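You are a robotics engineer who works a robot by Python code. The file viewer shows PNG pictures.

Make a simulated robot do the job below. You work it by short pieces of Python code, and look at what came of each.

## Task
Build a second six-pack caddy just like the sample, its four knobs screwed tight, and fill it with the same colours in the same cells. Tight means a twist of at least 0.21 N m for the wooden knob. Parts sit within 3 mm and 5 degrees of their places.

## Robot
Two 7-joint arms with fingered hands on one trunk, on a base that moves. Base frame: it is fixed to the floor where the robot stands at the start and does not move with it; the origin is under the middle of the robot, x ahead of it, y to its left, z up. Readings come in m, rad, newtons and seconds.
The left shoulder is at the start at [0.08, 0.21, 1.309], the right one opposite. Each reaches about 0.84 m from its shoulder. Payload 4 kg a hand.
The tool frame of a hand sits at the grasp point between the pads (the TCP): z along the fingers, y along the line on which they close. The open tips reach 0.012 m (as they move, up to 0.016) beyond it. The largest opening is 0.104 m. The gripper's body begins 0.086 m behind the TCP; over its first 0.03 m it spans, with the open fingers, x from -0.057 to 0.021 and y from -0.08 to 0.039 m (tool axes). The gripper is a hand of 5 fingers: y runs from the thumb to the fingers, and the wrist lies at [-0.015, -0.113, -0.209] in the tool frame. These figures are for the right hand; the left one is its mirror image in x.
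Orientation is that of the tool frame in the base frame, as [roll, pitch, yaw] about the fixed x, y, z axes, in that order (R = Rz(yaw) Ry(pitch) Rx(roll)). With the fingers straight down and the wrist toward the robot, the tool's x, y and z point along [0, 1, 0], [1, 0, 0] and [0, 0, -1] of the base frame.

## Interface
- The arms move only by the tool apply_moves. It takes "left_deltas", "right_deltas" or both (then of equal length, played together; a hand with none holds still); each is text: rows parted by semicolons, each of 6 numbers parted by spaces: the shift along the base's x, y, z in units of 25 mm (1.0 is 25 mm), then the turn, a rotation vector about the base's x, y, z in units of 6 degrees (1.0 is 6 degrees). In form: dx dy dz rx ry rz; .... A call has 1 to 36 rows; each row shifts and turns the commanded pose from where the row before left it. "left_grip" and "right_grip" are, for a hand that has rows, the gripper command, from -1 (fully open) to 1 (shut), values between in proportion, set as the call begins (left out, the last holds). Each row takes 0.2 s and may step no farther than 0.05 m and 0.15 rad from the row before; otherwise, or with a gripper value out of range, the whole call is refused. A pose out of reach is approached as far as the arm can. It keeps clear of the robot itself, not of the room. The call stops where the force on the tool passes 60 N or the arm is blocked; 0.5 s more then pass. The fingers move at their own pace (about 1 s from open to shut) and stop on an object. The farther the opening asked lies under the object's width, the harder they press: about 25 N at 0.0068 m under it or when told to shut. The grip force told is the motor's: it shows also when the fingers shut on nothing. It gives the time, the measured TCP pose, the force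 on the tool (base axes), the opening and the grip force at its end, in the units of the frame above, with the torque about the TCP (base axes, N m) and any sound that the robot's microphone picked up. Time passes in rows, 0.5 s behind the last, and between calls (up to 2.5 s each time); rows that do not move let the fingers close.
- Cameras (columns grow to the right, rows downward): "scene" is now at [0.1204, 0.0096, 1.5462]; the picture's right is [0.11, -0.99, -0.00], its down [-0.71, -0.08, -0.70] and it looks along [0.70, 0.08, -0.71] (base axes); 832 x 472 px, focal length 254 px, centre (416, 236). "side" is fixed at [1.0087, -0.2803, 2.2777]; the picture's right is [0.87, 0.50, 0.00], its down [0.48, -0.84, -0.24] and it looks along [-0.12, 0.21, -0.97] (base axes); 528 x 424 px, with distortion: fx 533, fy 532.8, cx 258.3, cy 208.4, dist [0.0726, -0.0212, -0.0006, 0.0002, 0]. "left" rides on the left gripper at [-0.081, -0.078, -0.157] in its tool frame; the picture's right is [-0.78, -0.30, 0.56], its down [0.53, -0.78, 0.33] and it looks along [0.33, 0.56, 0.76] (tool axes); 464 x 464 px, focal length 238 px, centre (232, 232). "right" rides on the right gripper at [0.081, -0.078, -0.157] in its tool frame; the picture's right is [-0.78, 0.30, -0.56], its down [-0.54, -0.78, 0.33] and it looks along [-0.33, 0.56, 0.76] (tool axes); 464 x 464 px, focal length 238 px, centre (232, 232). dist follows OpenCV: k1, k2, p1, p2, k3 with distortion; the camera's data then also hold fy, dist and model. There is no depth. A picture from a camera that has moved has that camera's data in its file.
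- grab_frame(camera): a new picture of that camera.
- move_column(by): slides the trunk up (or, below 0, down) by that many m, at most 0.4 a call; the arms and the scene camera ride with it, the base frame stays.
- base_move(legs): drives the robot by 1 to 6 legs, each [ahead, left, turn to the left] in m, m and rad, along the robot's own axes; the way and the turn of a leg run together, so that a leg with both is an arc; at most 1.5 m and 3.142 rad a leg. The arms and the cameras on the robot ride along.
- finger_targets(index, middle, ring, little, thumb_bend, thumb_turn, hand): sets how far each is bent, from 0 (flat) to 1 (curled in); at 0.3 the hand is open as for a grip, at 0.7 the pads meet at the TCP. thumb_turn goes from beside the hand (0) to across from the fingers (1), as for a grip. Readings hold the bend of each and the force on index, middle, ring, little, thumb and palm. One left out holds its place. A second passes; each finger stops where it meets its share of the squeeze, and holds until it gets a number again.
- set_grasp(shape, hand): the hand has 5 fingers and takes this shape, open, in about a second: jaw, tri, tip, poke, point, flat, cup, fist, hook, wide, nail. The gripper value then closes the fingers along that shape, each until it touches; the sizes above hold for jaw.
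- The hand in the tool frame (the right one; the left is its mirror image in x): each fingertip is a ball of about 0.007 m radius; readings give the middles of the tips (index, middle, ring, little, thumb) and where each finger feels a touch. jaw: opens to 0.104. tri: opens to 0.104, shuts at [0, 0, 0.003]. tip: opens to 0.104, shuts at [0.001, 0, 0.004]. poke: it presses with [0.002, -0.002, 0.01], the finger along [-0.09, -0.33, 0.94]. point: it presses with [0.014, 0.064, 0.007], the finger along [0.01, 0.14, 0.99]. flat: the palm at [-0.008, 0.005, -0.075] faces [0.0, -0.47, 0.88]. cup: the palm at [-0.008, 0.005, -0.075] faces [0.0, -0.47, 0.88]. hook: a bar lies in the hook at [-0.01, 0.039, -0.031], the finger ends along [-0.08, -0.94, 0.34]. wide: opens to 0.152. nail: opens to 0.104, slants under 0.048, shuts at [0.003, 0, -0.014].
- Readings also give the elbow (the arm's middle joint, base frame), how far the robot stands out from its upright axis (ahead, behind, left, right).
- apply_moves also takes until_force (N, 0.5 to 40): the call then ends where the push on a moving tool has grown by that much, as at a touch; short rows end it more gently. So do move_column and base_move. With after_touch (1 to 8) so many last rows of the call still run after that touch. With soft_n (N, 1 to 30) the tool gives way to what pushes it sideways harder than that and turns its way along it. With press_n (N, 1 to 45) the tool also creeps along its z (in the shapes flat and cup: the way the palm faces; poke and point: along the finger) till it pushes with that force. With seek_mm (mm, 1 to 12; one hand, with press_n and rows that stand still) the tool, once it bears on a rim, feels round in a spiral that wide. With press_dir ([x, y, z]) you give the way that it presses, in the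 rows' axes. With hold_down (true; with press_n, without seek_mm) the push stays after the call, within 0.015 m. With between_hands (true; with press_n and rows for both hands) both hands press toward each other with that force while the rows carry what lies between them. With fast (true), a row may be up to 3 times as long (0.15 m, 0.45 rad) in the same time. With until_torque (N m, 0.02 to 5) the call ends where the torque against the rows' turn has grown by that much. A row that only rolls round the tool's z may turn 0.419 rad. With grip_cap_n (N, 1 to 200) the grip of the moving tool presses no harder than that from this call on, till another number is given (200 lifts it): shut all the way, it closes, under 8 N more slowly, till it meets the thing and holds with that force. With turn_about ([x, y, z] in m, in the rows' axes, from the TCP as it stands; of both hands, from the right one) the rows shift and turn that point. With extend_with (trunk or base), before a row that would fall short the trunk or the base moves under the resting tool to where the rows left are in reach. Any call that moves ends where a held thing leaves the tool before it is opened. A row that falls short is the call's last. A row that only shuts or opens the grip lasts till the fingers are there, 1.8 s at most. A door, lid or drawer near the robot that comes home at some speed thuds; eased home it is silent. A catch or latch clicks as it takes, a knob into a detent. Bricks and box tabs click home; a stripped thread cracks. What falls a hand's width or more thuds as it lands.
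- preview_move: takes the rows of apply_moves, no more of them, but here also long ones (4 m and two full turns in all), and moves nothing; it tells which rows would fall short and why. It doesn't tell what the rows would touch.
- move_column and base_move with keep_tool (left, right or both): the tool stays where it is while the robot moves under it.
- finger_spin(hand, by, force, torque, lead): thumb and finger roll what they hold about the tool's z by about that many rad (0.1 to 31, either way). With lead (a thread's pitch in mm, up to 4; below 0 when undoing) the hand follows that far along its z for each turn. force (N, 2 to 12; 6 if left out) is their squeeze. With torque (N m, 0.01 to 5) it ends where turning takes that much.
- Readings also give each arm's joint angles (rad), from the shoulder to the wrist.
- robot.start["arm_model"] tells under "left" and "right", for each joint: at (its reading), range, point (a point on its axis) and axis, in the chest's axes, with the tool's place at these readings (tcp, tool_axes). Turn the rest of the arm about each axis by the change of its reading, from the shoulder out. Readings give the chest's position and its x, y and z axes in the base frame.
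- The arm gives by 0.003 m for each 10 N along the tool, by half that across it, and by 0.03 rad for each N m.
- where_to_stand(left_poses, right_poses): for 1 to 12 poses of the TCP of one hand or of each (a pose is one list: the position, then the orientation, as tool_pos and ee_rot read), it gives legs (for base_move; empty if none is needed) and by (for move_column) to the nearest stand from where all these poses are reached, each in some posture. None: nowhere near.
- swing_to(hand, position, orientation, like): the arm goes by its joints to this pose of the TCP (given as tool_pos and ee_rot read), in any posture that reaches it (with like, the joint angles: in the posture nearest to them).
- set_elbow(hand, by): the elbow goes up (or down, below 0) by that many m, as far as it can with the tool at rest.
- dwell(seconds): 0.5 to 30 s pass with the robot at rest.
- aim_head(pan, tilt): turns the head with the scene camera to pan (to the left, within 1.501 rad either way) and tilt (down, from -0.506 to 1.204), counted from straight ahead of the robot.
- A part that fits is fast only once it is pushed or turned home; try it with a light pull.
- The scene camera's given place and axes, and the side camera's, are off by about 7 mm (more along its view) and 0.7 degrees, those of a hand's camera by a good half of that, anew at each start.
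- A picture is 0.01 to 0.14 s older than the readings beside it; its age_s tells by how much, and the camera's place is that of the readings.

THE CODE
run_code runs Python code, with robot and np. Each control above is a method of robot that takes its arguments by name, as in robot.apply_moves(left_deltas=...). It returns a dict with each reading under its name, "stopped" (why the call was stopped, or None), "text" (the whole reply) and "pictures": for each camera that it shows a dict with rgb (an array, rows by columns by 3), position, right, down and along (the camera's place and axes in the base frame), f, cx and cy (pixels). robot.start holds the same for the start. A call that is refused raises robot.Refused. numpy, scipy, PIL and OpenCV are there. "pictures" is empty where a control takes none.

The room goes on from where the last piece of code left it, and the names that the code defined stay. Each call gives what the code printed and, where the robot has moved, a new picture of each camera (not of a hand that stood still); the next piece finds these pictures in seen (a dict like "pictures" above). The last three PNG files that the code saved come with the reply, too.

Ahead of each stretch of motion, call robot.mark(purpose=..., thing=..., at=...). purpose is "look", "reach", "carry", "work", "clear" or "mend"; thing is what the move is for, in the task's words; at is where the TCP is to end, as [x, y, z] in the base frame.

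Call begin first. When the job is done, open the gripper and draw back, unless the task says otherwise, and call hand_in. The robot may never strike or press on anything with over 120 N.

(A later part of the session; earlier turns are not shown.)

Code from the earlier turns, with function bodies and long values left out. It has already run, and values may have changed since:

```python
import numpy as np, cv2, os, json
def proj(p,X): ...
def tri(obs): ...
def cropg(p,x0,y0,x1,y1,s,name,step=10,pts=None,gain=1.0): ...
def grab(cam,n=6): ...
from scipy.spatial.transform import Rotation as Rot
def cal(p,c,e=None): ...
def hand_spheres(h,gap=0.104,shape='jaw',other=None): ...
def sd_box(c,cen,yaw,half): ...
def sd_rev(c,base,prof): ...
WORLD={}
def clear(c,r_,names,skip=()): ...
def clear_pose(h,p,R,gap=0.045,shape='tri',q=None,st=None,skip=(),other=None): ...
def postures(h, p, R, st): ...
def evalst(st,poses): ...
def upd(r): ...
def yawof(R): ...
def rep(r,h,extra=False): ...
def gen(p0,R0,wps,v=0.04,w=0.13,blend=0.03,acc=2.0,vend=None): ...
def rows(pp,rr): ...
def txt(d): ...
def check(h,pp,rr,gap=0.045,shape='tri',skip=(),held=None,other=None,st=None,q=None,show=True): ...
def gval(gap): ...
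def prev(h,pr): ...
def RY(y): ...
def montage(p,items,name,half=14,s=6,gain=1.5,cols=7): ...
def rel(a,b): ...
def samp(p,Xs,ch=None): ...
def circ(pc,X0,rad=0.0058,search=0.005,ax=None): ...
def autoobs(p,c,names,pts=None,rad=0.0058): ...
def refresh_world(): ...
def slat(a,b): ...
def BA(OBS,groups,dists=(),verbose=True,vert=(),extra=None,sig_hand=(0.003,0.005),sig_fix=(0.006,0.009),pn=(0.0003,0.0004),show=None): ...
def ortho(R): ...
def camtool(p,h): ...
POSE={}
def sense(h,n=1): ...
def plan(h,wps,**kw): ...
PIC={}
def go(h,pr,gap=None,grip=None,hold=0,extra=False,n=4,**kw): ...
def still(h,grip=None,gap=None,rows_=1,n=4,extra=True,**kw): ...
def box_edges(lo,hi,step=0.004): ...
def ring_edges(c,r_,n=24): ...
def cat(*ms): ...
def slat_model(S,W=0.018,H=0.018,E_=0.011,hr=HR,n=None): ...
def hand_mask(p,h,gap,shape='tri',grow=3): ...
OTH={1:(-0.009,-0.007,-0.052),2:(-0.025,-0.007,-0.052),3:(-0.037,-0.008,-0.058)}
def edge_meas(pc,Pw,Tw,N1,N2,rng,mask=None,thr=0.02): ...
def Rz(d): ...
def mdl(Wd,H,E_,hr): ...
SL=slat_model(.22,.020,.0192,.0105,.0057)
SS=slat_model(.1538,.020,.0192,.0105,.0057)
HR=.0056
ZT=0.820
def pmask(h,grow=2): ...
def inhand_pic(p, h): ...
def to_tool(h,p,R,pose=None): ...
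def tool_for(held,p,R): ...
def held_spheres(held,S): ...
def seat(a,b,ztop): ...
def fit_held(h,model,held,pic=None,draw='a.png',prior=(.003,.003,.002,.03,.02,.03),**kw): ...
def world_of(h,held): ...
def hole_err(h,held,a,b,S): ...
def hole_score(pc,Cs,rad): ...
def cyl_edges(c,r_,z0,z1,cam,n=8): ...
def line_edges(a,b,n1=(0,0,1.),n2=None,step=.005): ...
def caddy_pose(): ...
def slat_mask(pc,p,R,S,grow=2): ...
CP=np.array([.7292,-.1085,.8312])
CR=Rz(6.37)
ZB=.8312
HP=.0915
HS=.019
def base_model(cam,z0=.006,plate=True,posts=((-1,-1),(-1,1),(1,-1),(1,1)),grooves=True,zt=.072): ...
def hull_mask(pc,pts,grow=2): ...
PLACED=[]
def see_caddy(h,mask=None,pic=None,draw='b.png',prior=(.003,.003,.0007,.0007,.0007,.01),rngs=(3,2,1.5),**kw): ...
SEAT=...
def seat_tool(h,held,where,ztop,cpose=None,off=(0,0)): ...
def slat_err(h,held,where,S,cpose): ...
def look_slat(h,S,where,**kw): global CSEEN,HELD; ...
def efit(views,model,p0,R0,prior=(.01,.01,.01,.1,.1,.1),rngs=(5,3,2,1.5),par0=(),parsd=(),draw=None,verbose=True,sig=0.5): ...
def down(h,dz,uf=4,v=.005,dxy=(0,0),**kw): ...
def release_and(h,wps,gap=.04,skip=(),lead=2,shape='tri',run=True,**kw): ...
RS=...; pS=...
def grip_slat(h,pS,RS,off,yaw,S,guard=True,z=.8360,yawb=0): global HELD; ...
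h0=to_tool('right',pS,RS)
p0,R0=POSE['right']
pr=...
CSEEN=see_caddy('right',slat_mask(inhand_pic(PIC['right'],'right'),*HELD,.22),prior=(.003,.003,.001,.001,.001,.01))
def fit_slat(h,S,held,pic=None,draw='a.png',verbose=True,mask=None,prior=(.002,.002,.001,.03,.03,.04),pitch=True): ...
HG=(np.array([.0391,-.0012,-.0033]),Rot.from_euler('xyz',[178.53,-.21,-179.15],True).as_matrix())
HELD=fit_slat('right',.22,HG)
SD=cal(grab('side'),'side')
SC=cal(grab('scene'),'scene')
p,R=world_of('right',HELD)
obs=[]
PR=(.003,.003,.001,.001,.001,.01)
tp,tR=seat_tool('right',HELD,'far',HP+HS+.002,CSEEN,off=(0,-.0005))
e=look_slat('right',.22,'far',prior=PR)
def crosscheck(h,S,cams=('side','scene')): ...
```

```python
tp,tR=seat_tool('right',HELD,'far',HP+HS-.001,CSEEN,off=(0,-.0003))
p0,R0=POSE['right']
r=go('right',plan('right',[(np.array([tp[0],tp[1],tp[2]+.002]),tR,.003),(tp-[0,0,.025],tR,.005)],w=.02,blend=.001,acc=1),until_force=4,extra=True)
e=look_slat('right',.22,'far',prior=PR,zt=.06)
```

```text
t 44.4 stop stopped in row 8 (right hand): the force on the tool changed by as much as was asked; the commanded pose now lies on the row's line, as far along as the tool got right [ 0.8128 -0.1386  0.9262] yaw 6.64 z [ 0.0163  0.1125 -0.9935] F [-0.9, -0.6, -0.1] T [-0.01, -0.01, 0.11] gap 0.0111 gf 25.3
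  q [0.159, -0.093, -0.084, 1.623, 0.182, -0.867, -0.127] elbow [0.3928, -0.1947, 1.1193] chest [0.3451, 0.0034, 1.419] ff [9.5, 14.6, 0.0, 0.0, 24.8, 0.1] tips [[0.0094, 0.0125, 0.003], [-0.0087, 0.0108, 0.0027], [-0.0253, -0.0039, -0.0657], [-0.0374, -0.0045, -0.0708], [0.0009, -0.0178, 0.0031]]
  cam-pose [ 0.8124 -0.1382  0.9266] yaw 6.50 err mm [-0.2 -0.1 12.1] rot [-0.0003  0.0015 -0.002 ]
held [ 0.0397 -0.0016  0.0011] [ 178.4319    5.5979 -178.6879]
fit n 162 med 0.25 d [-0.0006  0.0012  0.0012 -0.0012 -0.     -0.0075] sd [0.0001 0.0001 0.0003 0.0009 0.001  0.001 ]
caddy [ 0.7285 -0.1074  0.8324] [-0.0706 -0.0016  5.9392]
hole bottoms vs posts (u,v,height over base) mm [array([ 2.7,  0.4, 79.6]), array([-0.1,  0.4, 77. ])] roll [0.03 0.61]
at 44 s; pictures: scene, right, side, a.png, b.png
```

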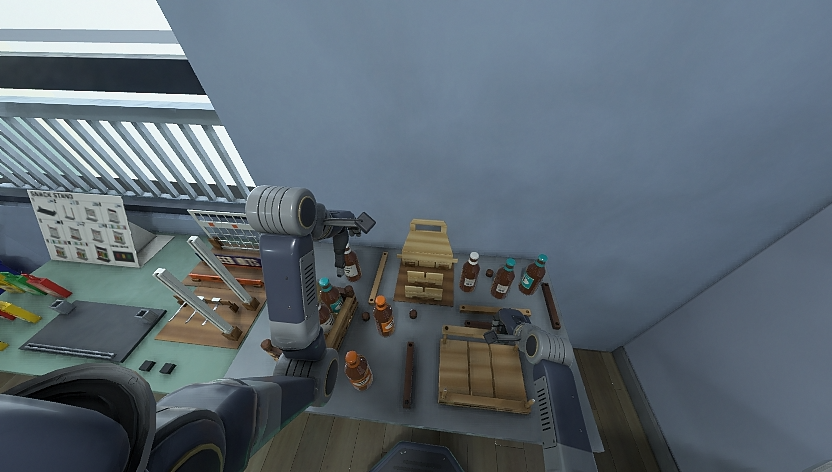

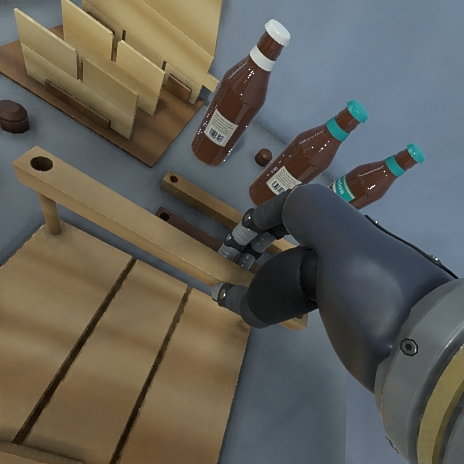

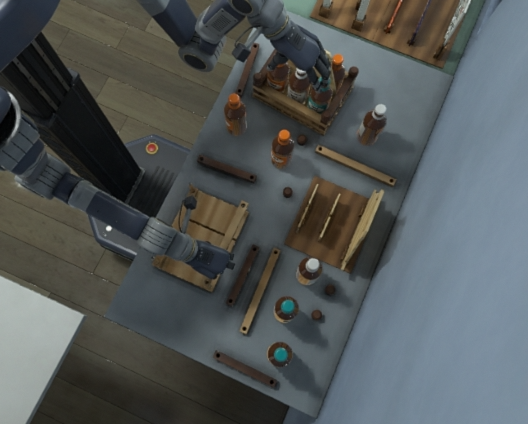

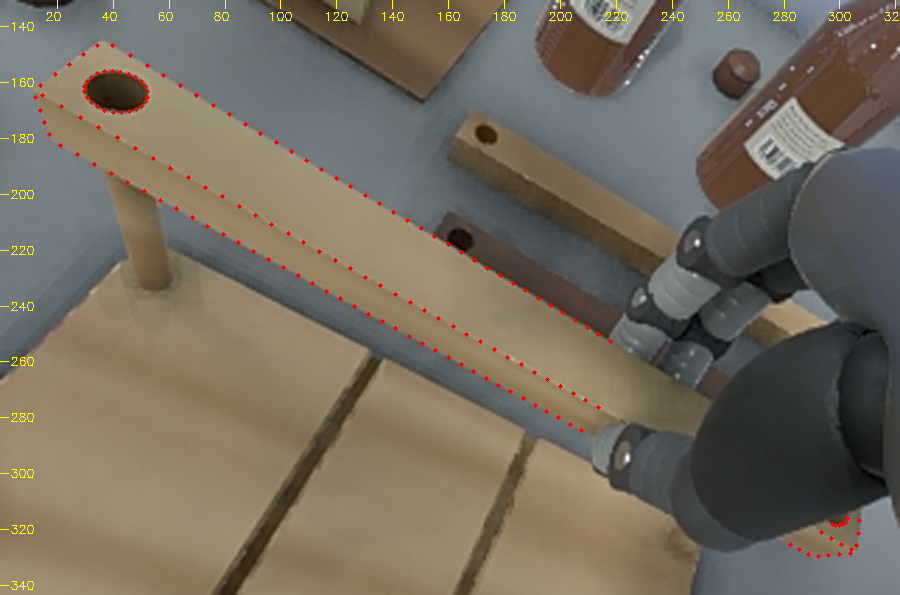

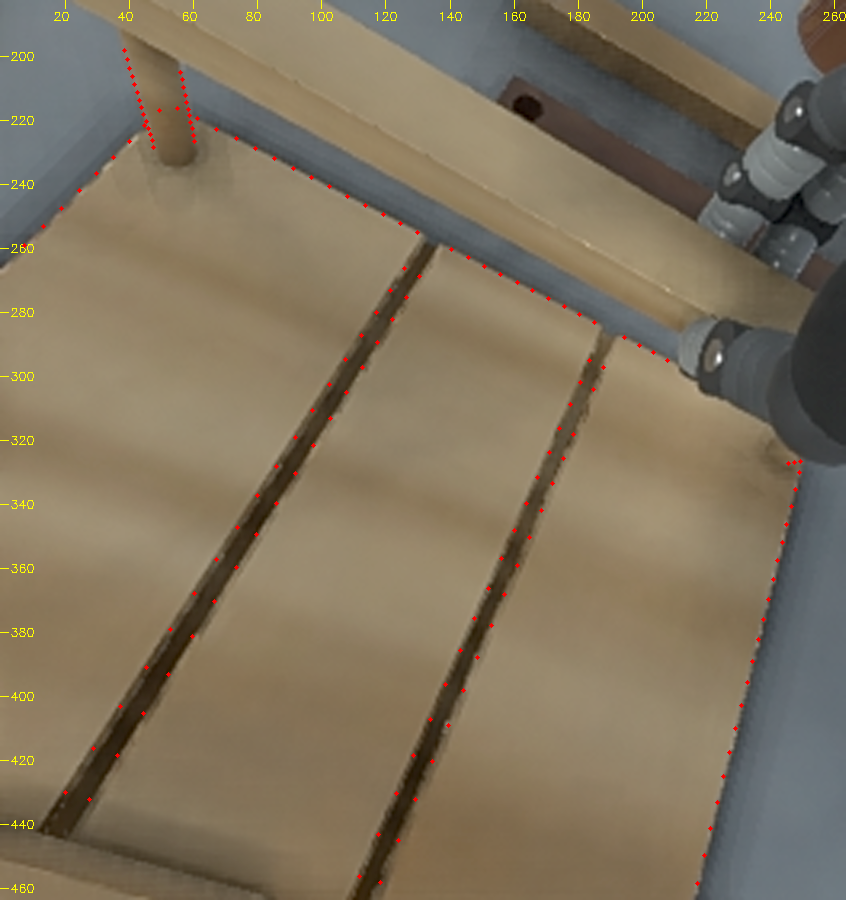

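```python
tp,tR=seat_tool('right',HELD,'far',.0785+HS,CSEEN,off=(-.0002,0))
tR=Rz(.3)@tR
r=go('right',plan('right',[(tp+[0,0,.001],tR,.002),(tp-[0,0,.014],tR,.004)],w=.008,blend=.001,acc=1),until_force=4,extra=True)
e=look_slat('right',.22,'far',prior=PR,zt=.06)
```

```text
t 46.3 stop None right [ 0.8104 -0.1395  0.9122] yaw 7.94 z [ 0.0124  0.1016 -0.9948] F [0.2, 0.5, -0.2] T [-0.01, 0.01, 0.08] gap 0.0113 gf 24.5
  q [0.157, -0.094, -0.079, 1.58, 0.201, -0.831, -0.173] elbow [0.3961, -0.1988, 1.1239] chest [0.3454, 0.0033, 1.419] ff [9.5, 15.1, 0.0, 0.0, 24.7, 0.0] tips [[0.0093, 0.0117, 0.0038], [-0.0102, 0.0114, 0.0035], [-0.0253, -0.0039, -0.0657], [-0.0374, -0.0045, -0.0708], [0.0009, -0.0178, 0.0031]]
  cam-pose [ 0.8114 -0.1382  0.9114] yaw 7.90 err mm [-0.1  0.4 -1.8] rot [0.0014 0.0008 0.0062]
held [ 0.0394 -0.001   0.0012] [ 178.6667    5.9526 -177.649 ]
fit n 148 med 0.27 d [-0.0003  0.0012 -0.0002 -0.0012  0.0002 -0.0113] sd [0.0001 0.0001 0.0002 0.0009 0.001  0.0011]
caddy [ 0.7288 -0.1073  0.831 ] [-0.0665  0.0098  5.7242]
hole bottoms vs posts (u,v,height over base) mm [array([-0. ,  0.1, 63.6]), array([-0.7,  0.1, 64.3])] roll [ 0.1  -0.25]
at 46 s; pictures: scene, right, side, a.png, b.png
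```

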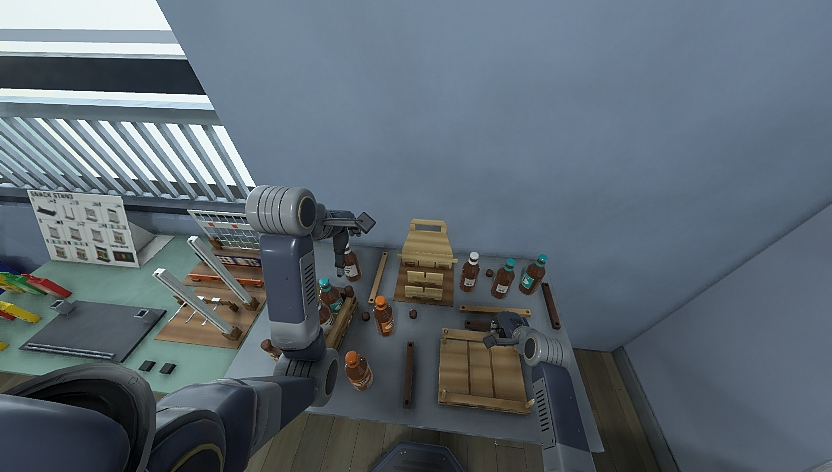

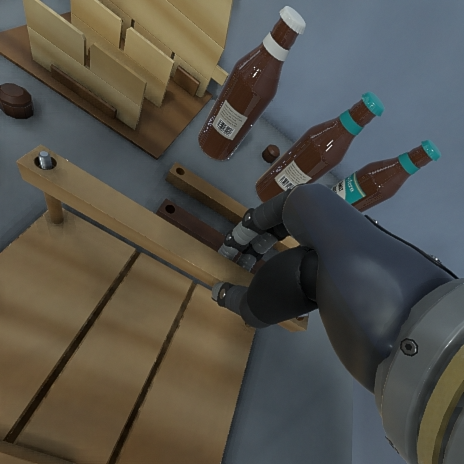

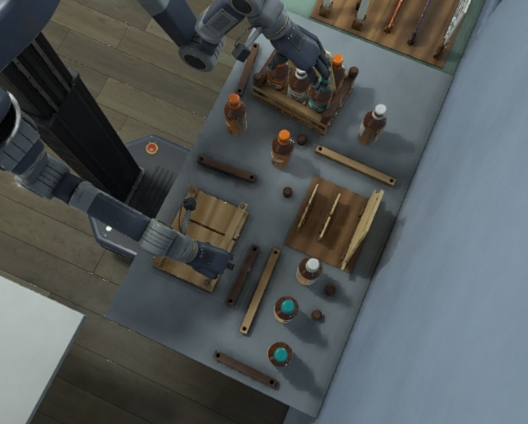

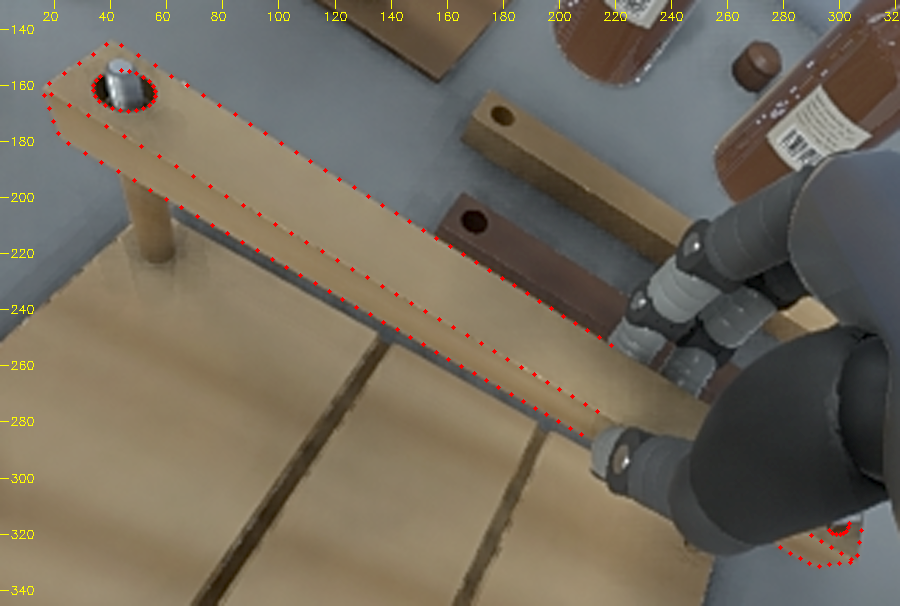

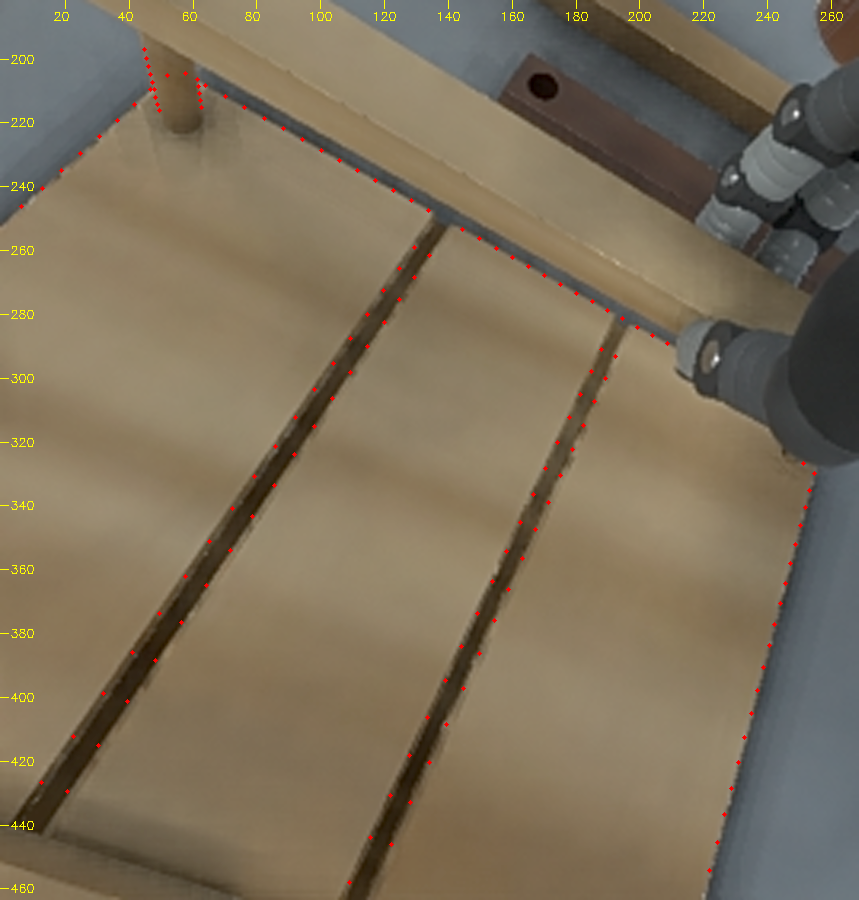

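```python
p,R=POSE['right'];print([clear_pose('right',p-[0,0,dz],R,.012,other=OTH)[0] for dz in(.03,.045,.055,.064)])
print([clear_pose('right',p-[0,0,dz],RY(7),.012,other=OTH)[0] for dz in(.03,.045,.055,.064)])
```

```text
[(0.021, 'Pfr', 'f3'), (0.017, 'Pfr', 'f3'), (0.011, 'Pfr', 'palm'), (0.006, 'Pfr', 'palm')]
[(0.028, 'Pfr', 'f3'), (0.023, 'Pfr', 'f3'), (0.021, 'Pfr', 'palm'), (0.016, 'Pfr', 'palm')]
at 46 s; pictures: none, as the robot has not moved
```

```python
r=down('right',.068,dxy=(.0002,0),extra=True)
e=look_slat('right',.22,'far',prior=PR,z0=.025)
```

```text
t 50.0 stop stopped in row 15 (right hand): the force on the tool changed by as much as was asked; the commanded pose now lies on the row's line, as far along as the tool got right [ 0.8119 -0.1392  0.8483] yaw 7.94 z [ 0.0124  0.1016 -0.9948] F [0.3, -0.2, 1.0] T [0.04, 0.01, 0.04] gap 0.0116 gf 24.9
  q [0.152, -0.066, -0.075, 1.344, 0.253, -0.628, -0.239] elbow [0.4043, -0.198, 1.1198] chest [0.3455, 0.0033, 1.419] ff [9.5, 15.2, 0.0, 0.1, 25.3, 0.0] tips [[0.0088, 0.012, 0.0024], [-0.0111, 0.0105, 0.0024], [-0.0253, -0.0039, -0.0657], [-0.0374, -0.0045, -0.0708], [0.0009, -0.0178, 0.0031]]
  cam-pose [ 0.8114 -0.1397  0.8483] yaw 7.80 err mm [-0.2 -1.5  4.9] rot [ 0.0028  0.0019 -0.0016]
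held [ 0.0395 -0.0015  0.001 ] [ 179.4241    5.9352 -177.7768]
fit n 90 med 0.17 d [-0.0008  0.0006 -0.0005 -0.0006  0.     -0.011 ] sd [0.0003 0.0001 0.0002 0.0009 0.001  0.0014]
caddy [ 0.7283 -0.108   0.8307] [-0.0355  0.0014  5.7375]
hole bottoms vs posts (u,v,height over base) mm [array([ 0.2, -0.5,  1.5]), array([-0.4, -0.5,  1.6])] roll [ 0.77 -0.06]
at 50 s; pictures: scene, right, side, a.png, b.png
```

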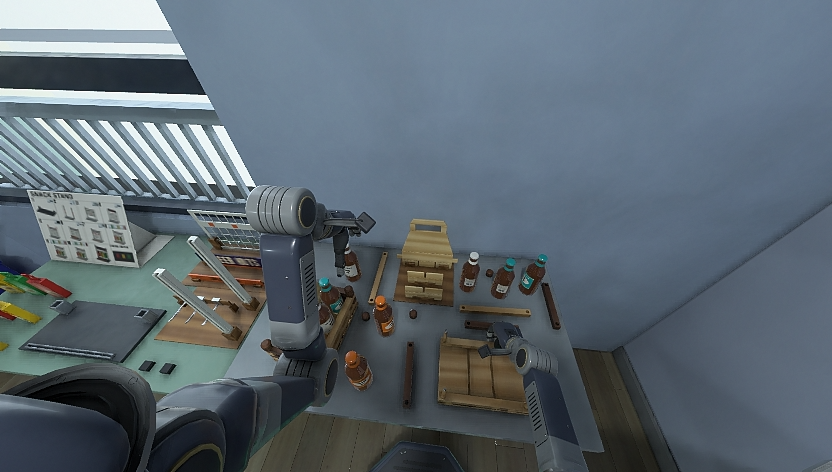

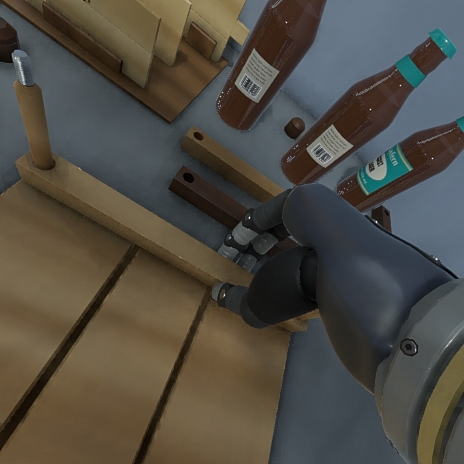

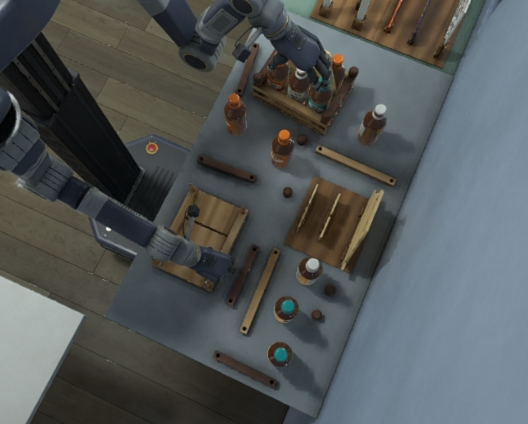

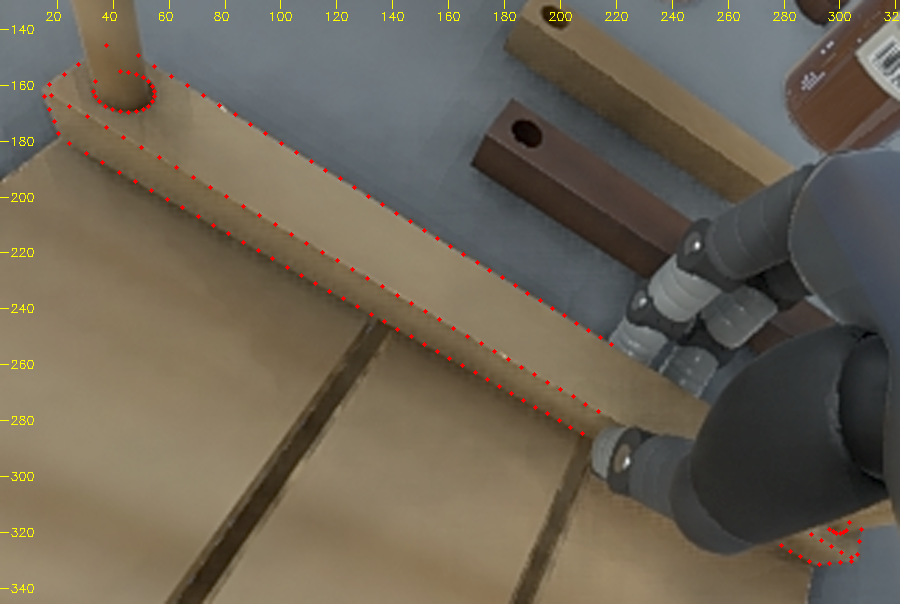

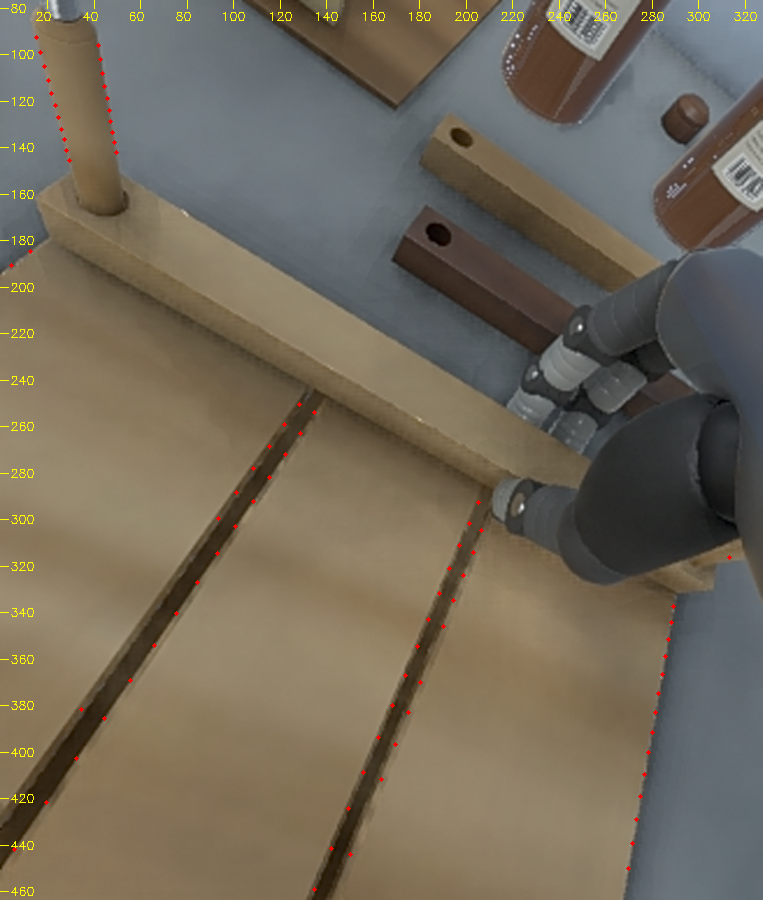

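```python
PLACED.append((.22,SEAT['far'][0]+[0,0,HS],SEAT['far'][1]))
def set_caddy(p,yaw):
    global CP,CR
    CP=np.array([p[0],p[1],ZB]);CR=Rz(yaw)
    for n,(su,sv) in dict(Pnl=(-1,1),Pnr=(-1,-1),Pfl=(1,1),Pfr=(1,-1)).items():
        q=CP+CR@[su*.0769,sv*.11,0];WORLD[n]=('rev',[q[0],q[1],ZT],np.array([[.005,0],[.005,.088],[.003,.089],[.003,.103],[0,.103]]))
set_caddy([.7286,-.108],5.75)
c,y=slat('D1n','D1f');print(c,y);p0,R0=POSE['right']
pr,cl=release_and('right',[(p0+[0,.012,.085],R0),([.76,-.02,.965],RY(55)),([c[0],c[1],.94],RY(y+90)),([c[0],c[1],.88],RY(y+90))],blend=.03)
def see_slat(h,S,c,y,gap=.04,draw='a.png'):
    pS,RS,_=efit([(cal(PIC[h],h),hand_mask(PIC[h],h,gap))],SL if S>.2 else SS,c,Rz(y),prior=(.003,.003,.001,.001,.001,.02),draw=[draw]);print(pS,c,Rot.from_matrix(RS).as_euler('xyz',True));return pS,RS
if cl>.004:
    robot.mark(purpose='reach',thing='short dark slat',at=[float(c[0]),float(c[1]),0.836])
    r=go('right',pr,gap=.04,extra=True);pS,RS=see_slat('right',.1538,c,y)
```

```text
[0.6847 0.1003 0.8398] 9.03238114856789
rows 18 ikerr 0.000 marg 0.72 q_end [-0.2   0.19 -0.38  1.22  0.69 -1.13 -1.26] [(0.017, 'Pfr', 'palm', 1), (0.031, 'Pfl', 'f1', 10), (0.052, 'O1', 'f0', 17), (0.067, 'Pnl', 'th', 18)]
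t 55.2 stop None right [0.6867 0.0997 0.8799] yaw 98.91 z [-0.0002  0.0016 -1.    ] F [-0.3, 0.2, 0.4] T [0.01, -0.01, -0.03] gap 0.0413 gf 0.1
  q [-0.206, 0.182, -0.363, 1.23, 0.691, -1.136, -1.271] elbow [0.4839, -0.1941, 1.1198] chest [0.3454, 0.0039, 1.419] ff [0.0, 0.0, 0.1, 0.1, 0.0, 0.0] tips [[0.0092, 0.0266, 0.005], [-0.009, 0.0273, 0.0027], [-0.0252, -0.0068, -0.0549], [-0.0358, -0.0076, -0.062], [0.0003, -0.0286, 0.0028]]
  cam-pose [0.6853 0.0992 0.8798] yaw 98.94 err mm [ 0.6 -1.1 -0.2] rot [ 0.0057  0.0003 -0.0016]
fit n 114 med 0.13 d [-0.0016  0.0004 -0.0011  0.      0.     -0.0026] sd [0.0001 0.0003 0.0007 0.001  0.001  0.0019]
[0.683  0.1004 0.8387] [0.6847 0.1003 0.8398] [0.0007 0.0019 8.883 ]
at 55 s; pictures: scene, right, side, a.png
```

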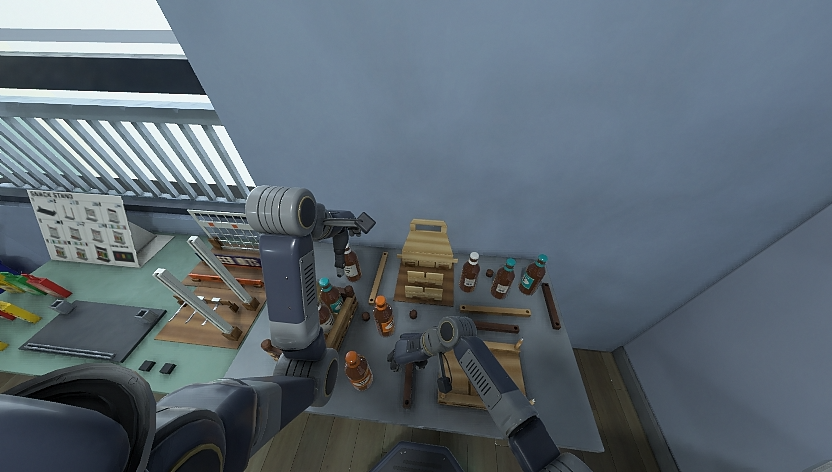

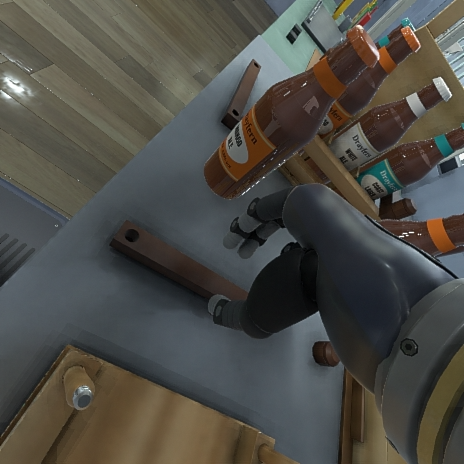

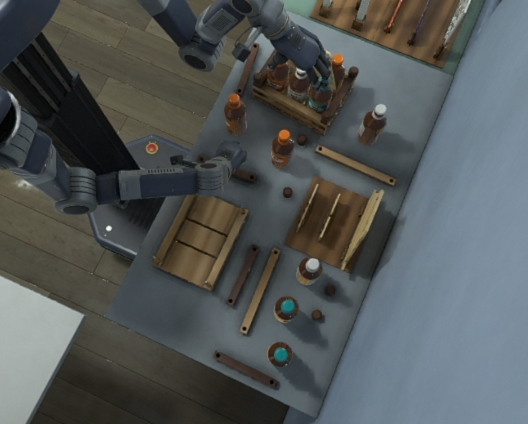

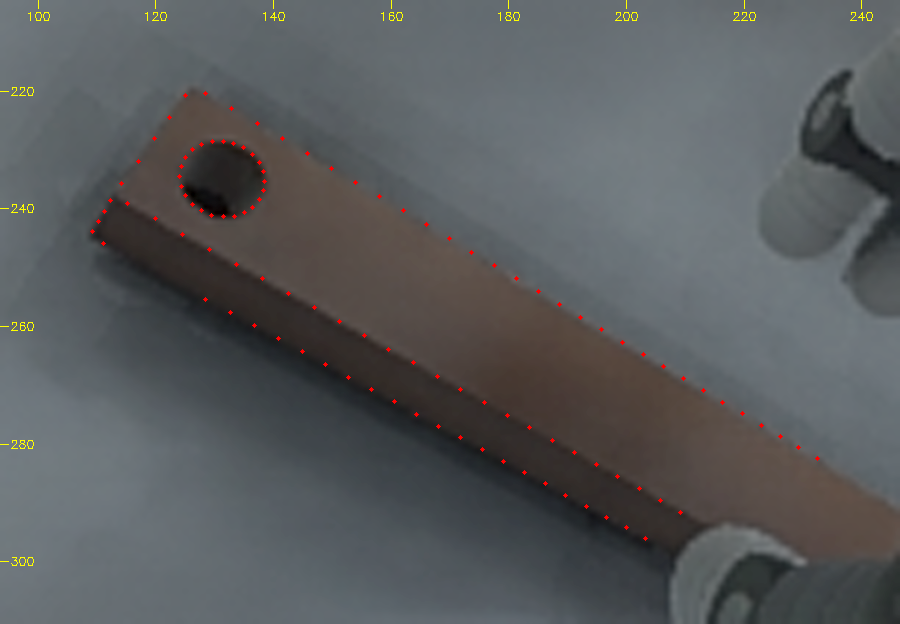

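```python
def grip_slat(h,pS,RS,off,yaw,S,guard=True,z=.8355,yawb=0):
    global HELD
    g=pS+off*RS[:,0];pr=plan(h,[([g[0],g[1],z],RY(yaw+yawb))],v=.005 if guard else .02,acc=1 if guard else 2)
    r=go(h,pr,**(dict(until_force=3) if guard else {}))
    if r['stopped'] or abs(r[h+'_ft_force'][2])>3: return False
    h0=to_tool(h,pS,RS);r=still(h,grip=1);HELD=fit_slat(h,S,h0,prior=(.003,.003,.001,.03,.001,.04),pitch=False);return True
SSP=.1538
ok=grip_slat('right',pS,RS,0,y+90,SSP,guard=False)
if ok:
    tp,tR=seat_tool('right',HELD,'left',HP+HS+.007);print(tp,yawof(tR));p0,R0=POSE['right']
    pr=plan('right',[(p0+[0.004,-.012,.125],R0,.025),(tp+[0,0,.022],tR),(tp,tR,.012)],blend=.025,v=.03,w=.10,acc=2.5)
    cl,_=check('right',*pr,gap=.015,held=held_spheres(HELD,SSP),other=OTH)
    robot.mark(purpose='carry',thing='short slat onto the left posts',at=[float(tp[0]),float(tp[1]),0.867])
    r=go('right',pr,extra=True);e=look_slat('right',SSP,'left',prior=PR,z0=.025);crosscheck('right',SSP)
```

```text
t 56.5 stop None right [0.683  0.1021 0.8357] yaw 99.03 z [-0.0013 -0.0048 -1.    ] F [0.0, 0.8, 0.7] T [0.01, -0.03, 0.02] gap 0.0413 gf 0.1
  cam-pose [0.6832 0.103  0.836 ] yaw 98.95 err mm [0.2 2.6 0.5] rot [-0.0053  0.0012 -0.0015]
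t 58.2 stop None right [0.6829 0.1019 0.836 ] yaw 99.03 z [-0.0013 -0.0048 -1.    ] F [0.1, 0.4, 0.7] T [-0.03, 0.0, 0.01] gap 0.0162 gf 25.3
  q [-0.237, 0.209, -0.372, 1.058, 0.738, -1.009, -1.34] elbow [0.4869, -0.1894, 1.1187] chest [0.3456, 0.0033, 1.418] ff [3.5, 3.8, 0.1, 0.0, 7.4, 0.1] tips [[0.0077, 0.0136, 0.0037], [-0.0083, 0.0133, 0.0037], [-0.0247, -0.007, -0.0553], [-0.0354, -0.008, -0.0631], [-0.0001, -0.0167, 0.0028]]
  cam-pose [0.6832 0.1028 0.8363] yaw 98.93
fit n 114 med 0.14 d [ 0.0015  0.0008  0.0009 -0.0064 -0.0002  0.0145] sd [0.0001 0.0001 0.0003 0.0077 0.001  0.0014]
held [-0.0009 -0.0017 -0.0036] [179.9197   0.128  179.4123]
[0.7165 0.0031 0.9451] 95.16227712021448
rows 12 ikerr 0.000 marg 0.49 q_end [ 0.01  0.11 -0.22  1.51  0.66 -1.48 -1.36] [(0.004, 'Pfl', 'held', 12), (0.004, 'Pnl', 'held', 12), (0.055, 'O1', 'f0', 1), (0.062, 'O2', 'held', 1)]
t 61.1 stop None right [0.7168 0.0014 0.9437] yaw 95.48 z [ 0.0046  0.0041 -1.    ] F [0.2, 0.5, -0.4] T [0.04, 0.0, 0.02] gap 0.0135 gf 25.1
  q [0.01, 0.101, -0.218, 1.525, 0.654, -1.482, -1.372] elbow [0.456, -0.2004, 1.1162] chest [0.3457, 0.0029, 1.418] ff [10.6, 12.2, 0.0, 0.0, 22.8, 0.0] tips [[0.0102, 0.0137, 0.0037], [-0.0084, 0.0141, 0.0042], [-0.0241, -0.0042, -0.066], [-0.0372, -0.006, -0.0707], [0.001, -0.0144, 0.0021]]
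  cam-pose [0.7168 0.0023 0.9447] yaw 95.42 err mm [ 0.3 -0.8 -0.4] rot [ 0.0032 -0.006   0.0045]
held [-0.0005 -0.     -0.0034] [ 177.7937    0.0578 -179.9914]
fit n 118 med 0.28 d [ 0.0008  0.001   0.0003  0.     -0.0003 -0.0015] sd [0.0001 0.0001 0.0003 0.001  0.001  0.0014]
caddy [ 0.7293 -0.1069  0.8315] [ 0.0017 -0.0191  5.6639]
hole bottoms vs posts (u,v,height over base) mm [array([-1.1, -0.4, 97.3]), array([-1.1, -1.1, 98. ])] roll [-1.98 -0.29]
scene -1 hole in caddy frame [-0.0736  0.1102  0.1166] score 0.60
at 61 s; pictures: scene, right, side, a.png, b.png
```

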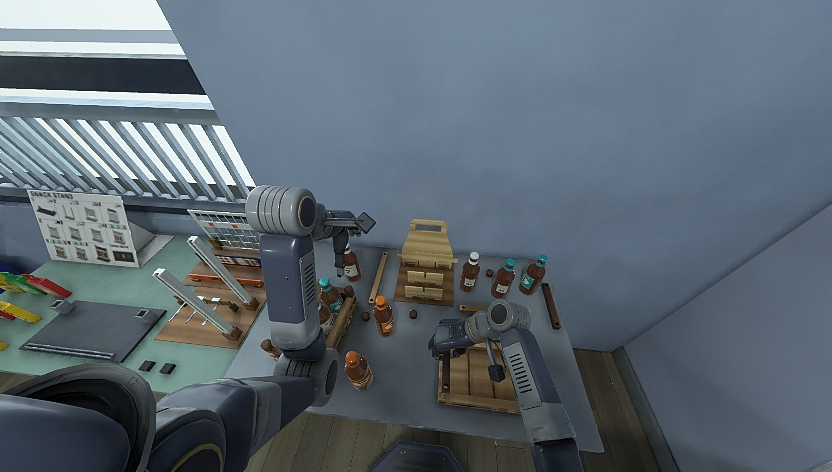

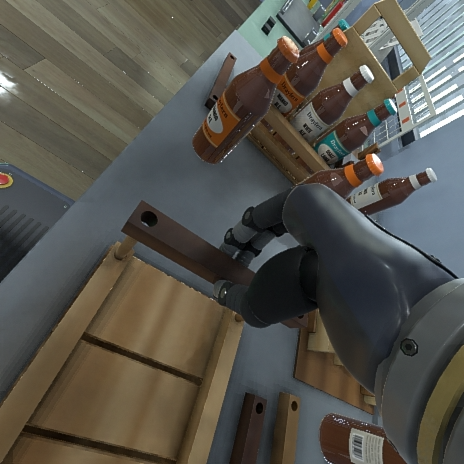

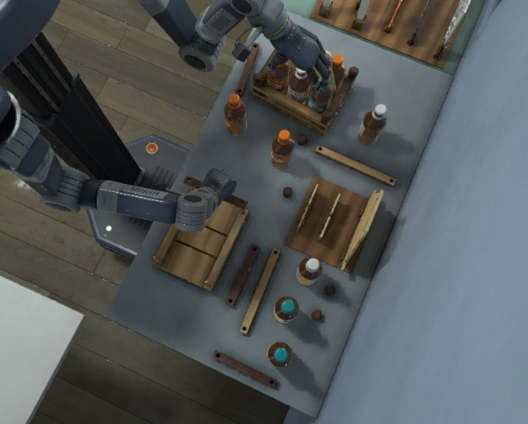

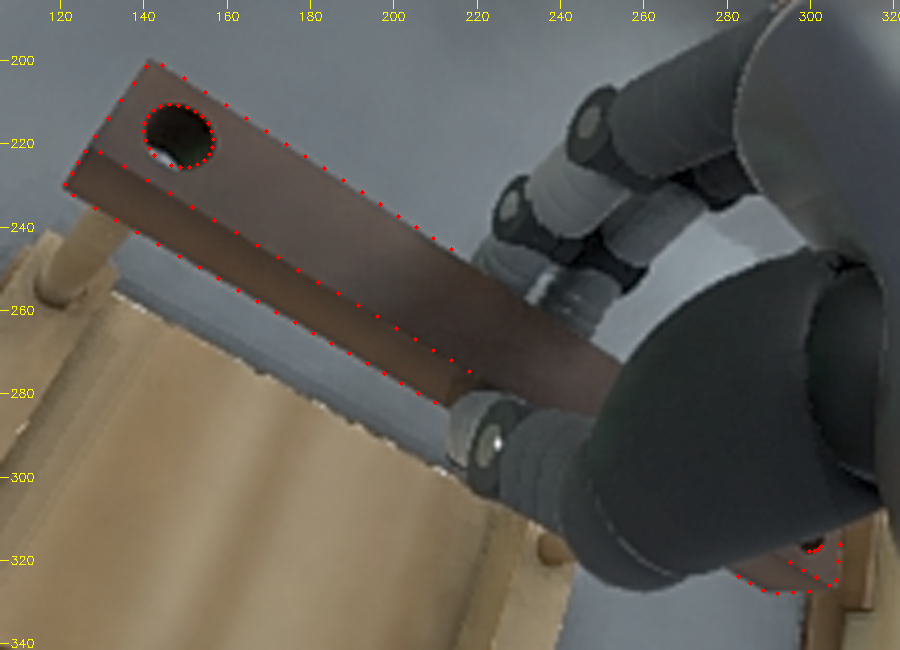

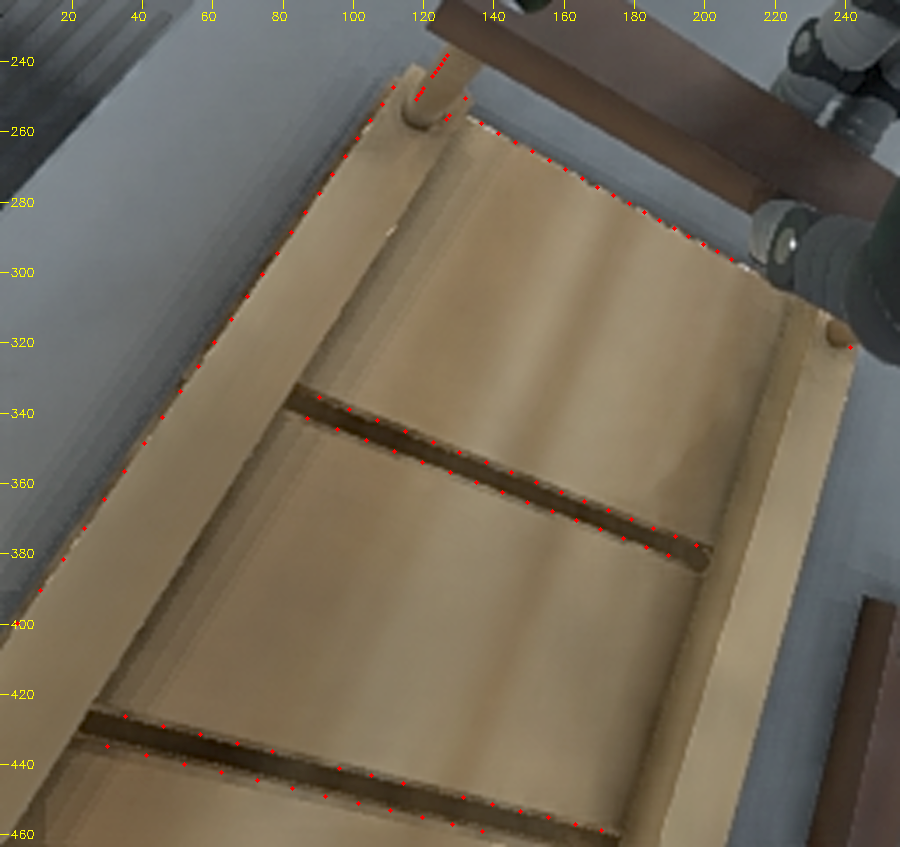

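```python
BOXES=[]  # extra occluders in the caddy frame: (centre,R,half)
def caddy_model(cam,slats=True,**kw):
    ms=[base_model(cam,**kw)];own=[np.full(len(ms[0][0]),-1)]
    if slats:
        for j,(S,p,R) in enumerate(PLACED):
            s_=box_edges([-S/2-.0105,-.01,-HS],[S/2+.0105,.01,0],.008);k=s_[0][:,2]>-HS+1e-4;s_=[x[k] for x in s_]
            ms.append([s_[0]@R.T+p,s_[1]@R.T,s_[2]@R.T,s_[3]@R.T]);own.append(np.full(len(s_[0]),j))
    m=cat(*ms);own=np.concatenate(own);ok=np.ones(len(own),bool)
    bx=[(p+[0,0,-HS/2],R,np.array([S/2+.0105,.01,HS/2])) for S,p,R in PLACED]+BOXES
    for j,(p,R,hf) in enumerate(bx):
        o=R.T@(cam-p);Q=(m[0]-p)@R;d=Q-o+1e-12;t1=(-hf-.001-o)/d;t2=(hf+.001-o)/d;tn=np.minimum(t1,t2).max(1);tf=np.maximum(t1,t2).min(1);ok&=~((tn<tf)&(tn<1)&(own!=j))
    return [x[ok] for x in m]
def edge_score(pc,m,p,R,mk,rng=1.0):
    v,tg,nn,w=edge_meas(pc,m[0]@R.T+p,m[1]@R.T,m[2]@R.T,m[3]@R.T,rng,mk);e=((proj(pc,m[0]@R.T+p)-tg)*nn).sum(1);return float((w*np.exp(-.5*(e/.5)**2))[v].sum())
def see_caddy(h,mask=None,pic=None,draw='b.png',prior=(.003,.003,.001,.001,.001,.01),rngs=(3,2,1.5),multi=True,**kw):
    pc=cal(pic or PIC[h],h);cam=CR.T@(pc['position']-CP);m=caddy_model(cam,**kw);mk=mask
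    if h in('left','right'): mk=pmask(h) if mask is None else mask|pmask(h)
    best=None
    for o in ([(0,0),(.002,0),(-.002,0),(0,.002),(0,-.002)] if multi else [(0,0)]):
        p,R,_=efit([(pc,mk)],m,CP+CR@[o[0],o[1],0],CR,prior=prior,rngs=rngs if o==(0,0) else (2,1.5),verbose=False);s=edge_score(pc,m,p,R,mk)
        if best is None or s>best[0]: best=(s,p,R)
    p,R,_=efit([(pc,mk)],m,best[1],best[2],prior=(.003,.003,.0003,.0003,.0003,.01),rngs=(1.5,),draw=[draw] if draw else None,verbose=False);print('caddy',p,Rot.from_matrix(R).as_euler('xyz',True),'score %.0f'%best[0]);return p,R
e=look_slat('right',SSP,'left',z0=.025)
SD=grab('side');see_caddy('side',pic=SD,draw='c.png',z0=.025,prior=(.003,.003,.0003,.0003,.0003,.01),rngs=(1.5,1))
```

```text
held [-0.0005  0.     -0.0033] [ 177.658     0.0861 -179.9775]
caddy [ 0.7278 -0.107   0.833 ] [ 0.0013 -0.0689  5.6072] score 140
hole bottoms vs posts (u,v,height over base) mm [array([ 0.4, -0.5, 95.8]), array([ 0.4, -1.1, 96.4])] roll [-2.11 -0.32]
caddy [ 0.7276 -0.1074  0.8313] [-0.0013  0.0026  5.4268] score 242
at 61 s; pictures: a.png, b.png, c.png
```

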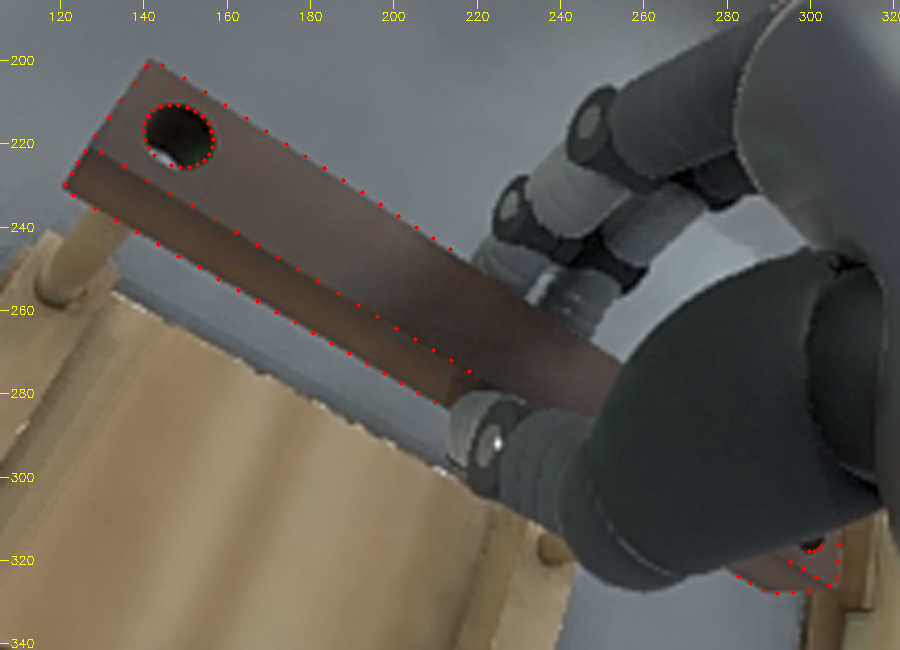

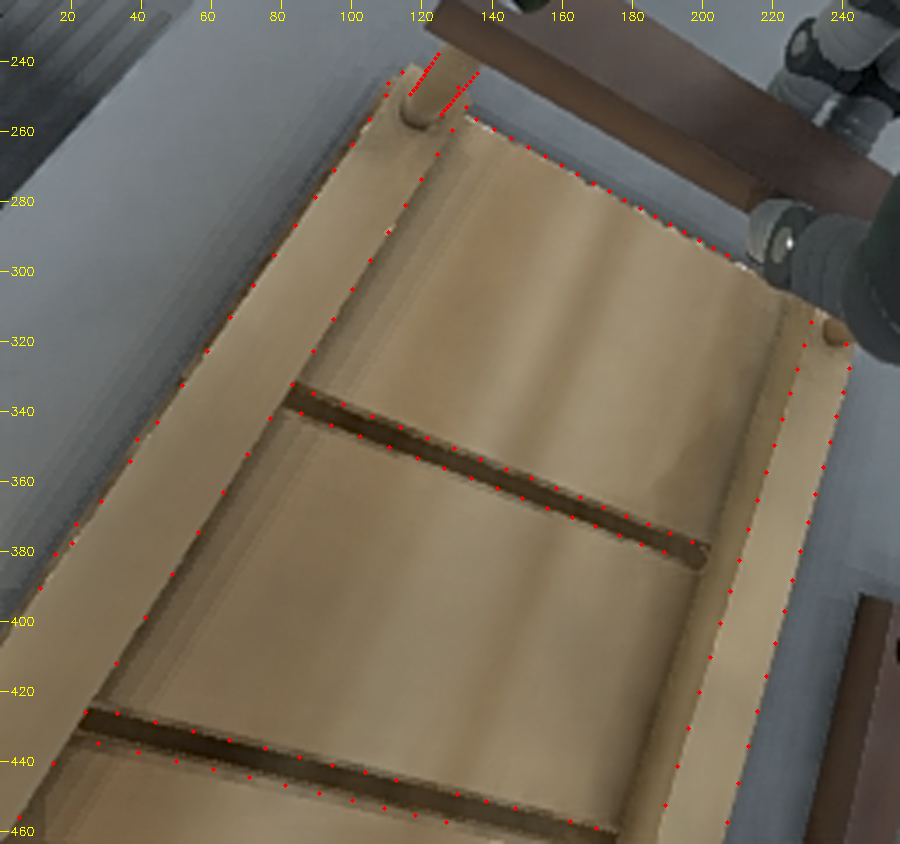

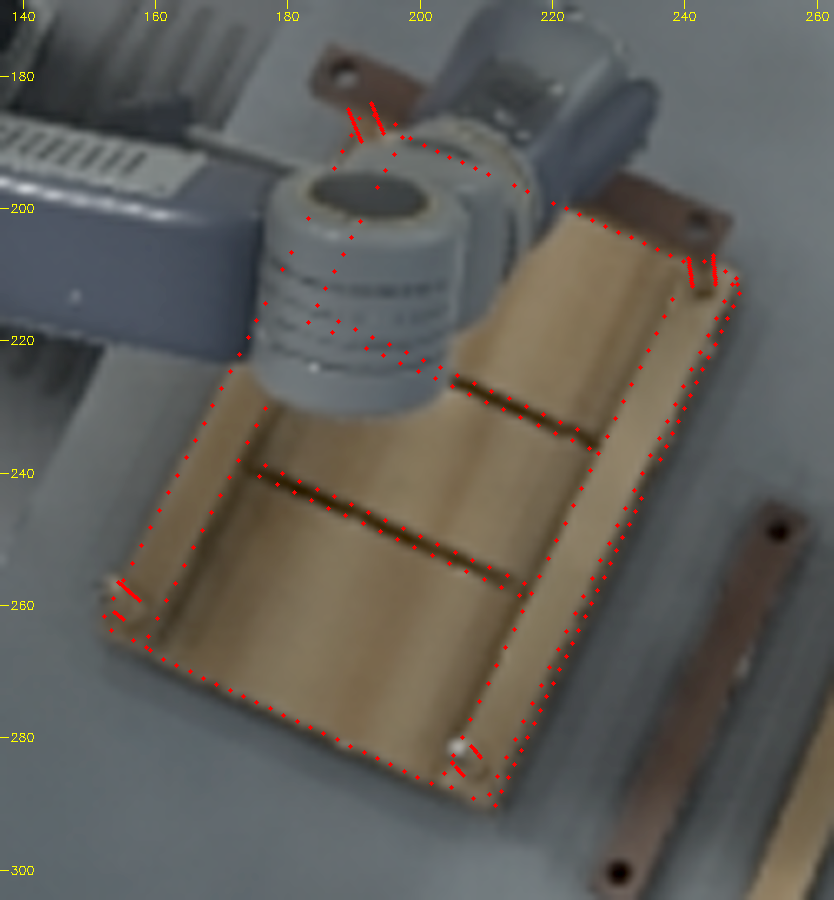

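```python
set_caddy([.7277,-.1073],5.55)
def thread_down(h,where,S,layer,off=(0,0),z0=None):
    # over the studs, a look, then on down to the seat
    p,R=POSE[h];tp,tR=seat_tool(h,HELD,where,HP+HS+.002,CSEEN,off=off)
    r=go(h,plan(h,[(tp,tR,.003),(tp-[0,0,.027],tR,.005)],w=.02,blend=.001,acc=1),until_force=4)
    e=look_slat(h,S,where,z0=z0 or .006+HS*layer,zt=.06 if layer<3 else .0605,multi=False)
    if r['stopped'] or e[:,2].max()>71 or np.abs(e[:,:2]).max()>1.8: print('NOT THROUGH');return False
    m=e.mean(0)/1000;d=-CR@[m[0],m[1],0]*.6
    r=down(h,m[2]-HS*layer+.004,dxy=d[:2]);e=look_slat(h,S,where,z0=.025+HS*layer,multi=False);return abs(e[:,2].mean()-1000*HS*layer)<3
ok=thread_down('right','left',SSP,1,off=(-.0004,0));print(ok)
```

```text
t 63.2 stop None right [0.7153 0.0032 0.9144] yaw 95.64 z [-0.0098  0.0378 -0.9992] F [-0.6, -0.4, -0.6] T [0.01, -0.01, 0.01] gap 0.0134 gf 25.1
  cam-pose [0.714  0.003  0.9143] yaw 95.52 err mm [-2.2  0.5 -0.9] rot [-0.0019  0.0036 -0.0018]
held [-0.0006 -0.0001 -0.0032] [ 177.8193   -0.1359 -179.8715]
caddy [ 0.7257 -0.1077  0.8328] [-0.0111 -0.0549  5.5972] score 100
hole bottoms vs posts (u,v,height over base) mm [array([-0.4,  1.3, 66.3]), array([-0.4,  0.8, 65. ])] roll [0.07 0.44]
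t 66.3 stop stopped in row 12 (right hand): the force on the tool changed by as much as was asked; the commanded pose now lies on the row's line, as far along as the tool got right [0.7153 0.0008 0.8671] yaw 95.64 z [-0.0076  0.036  -0.9993] F [-0.8, 0.5, -0.1] T [-0.01, -0.03, 0.03] gap 0.0143 gf 25.1
  cam-pose [0.7153 0.0022 0.8675] yaw 95.65 err mm [ 1.  -0.2  3.8] rot [ 0.0005 -0.0034  0.0022]
held [-0.0003  0.0008 -0.0032] [178.7909   1.502  174.4057]
caddy [ 0.7277 -0.1078  0.8331] [ 0.0043 -0.0484  5.7943] score 89
hole bottoms vs posts (u,v,height over base) mm [array([-0. , -5.4, 16.5]), array([-0.8,  9.1, 20.7])] roll [ 1.05 -1.62]
True
at 66 s; pictures: scene, right, side, a.png, b.png
```

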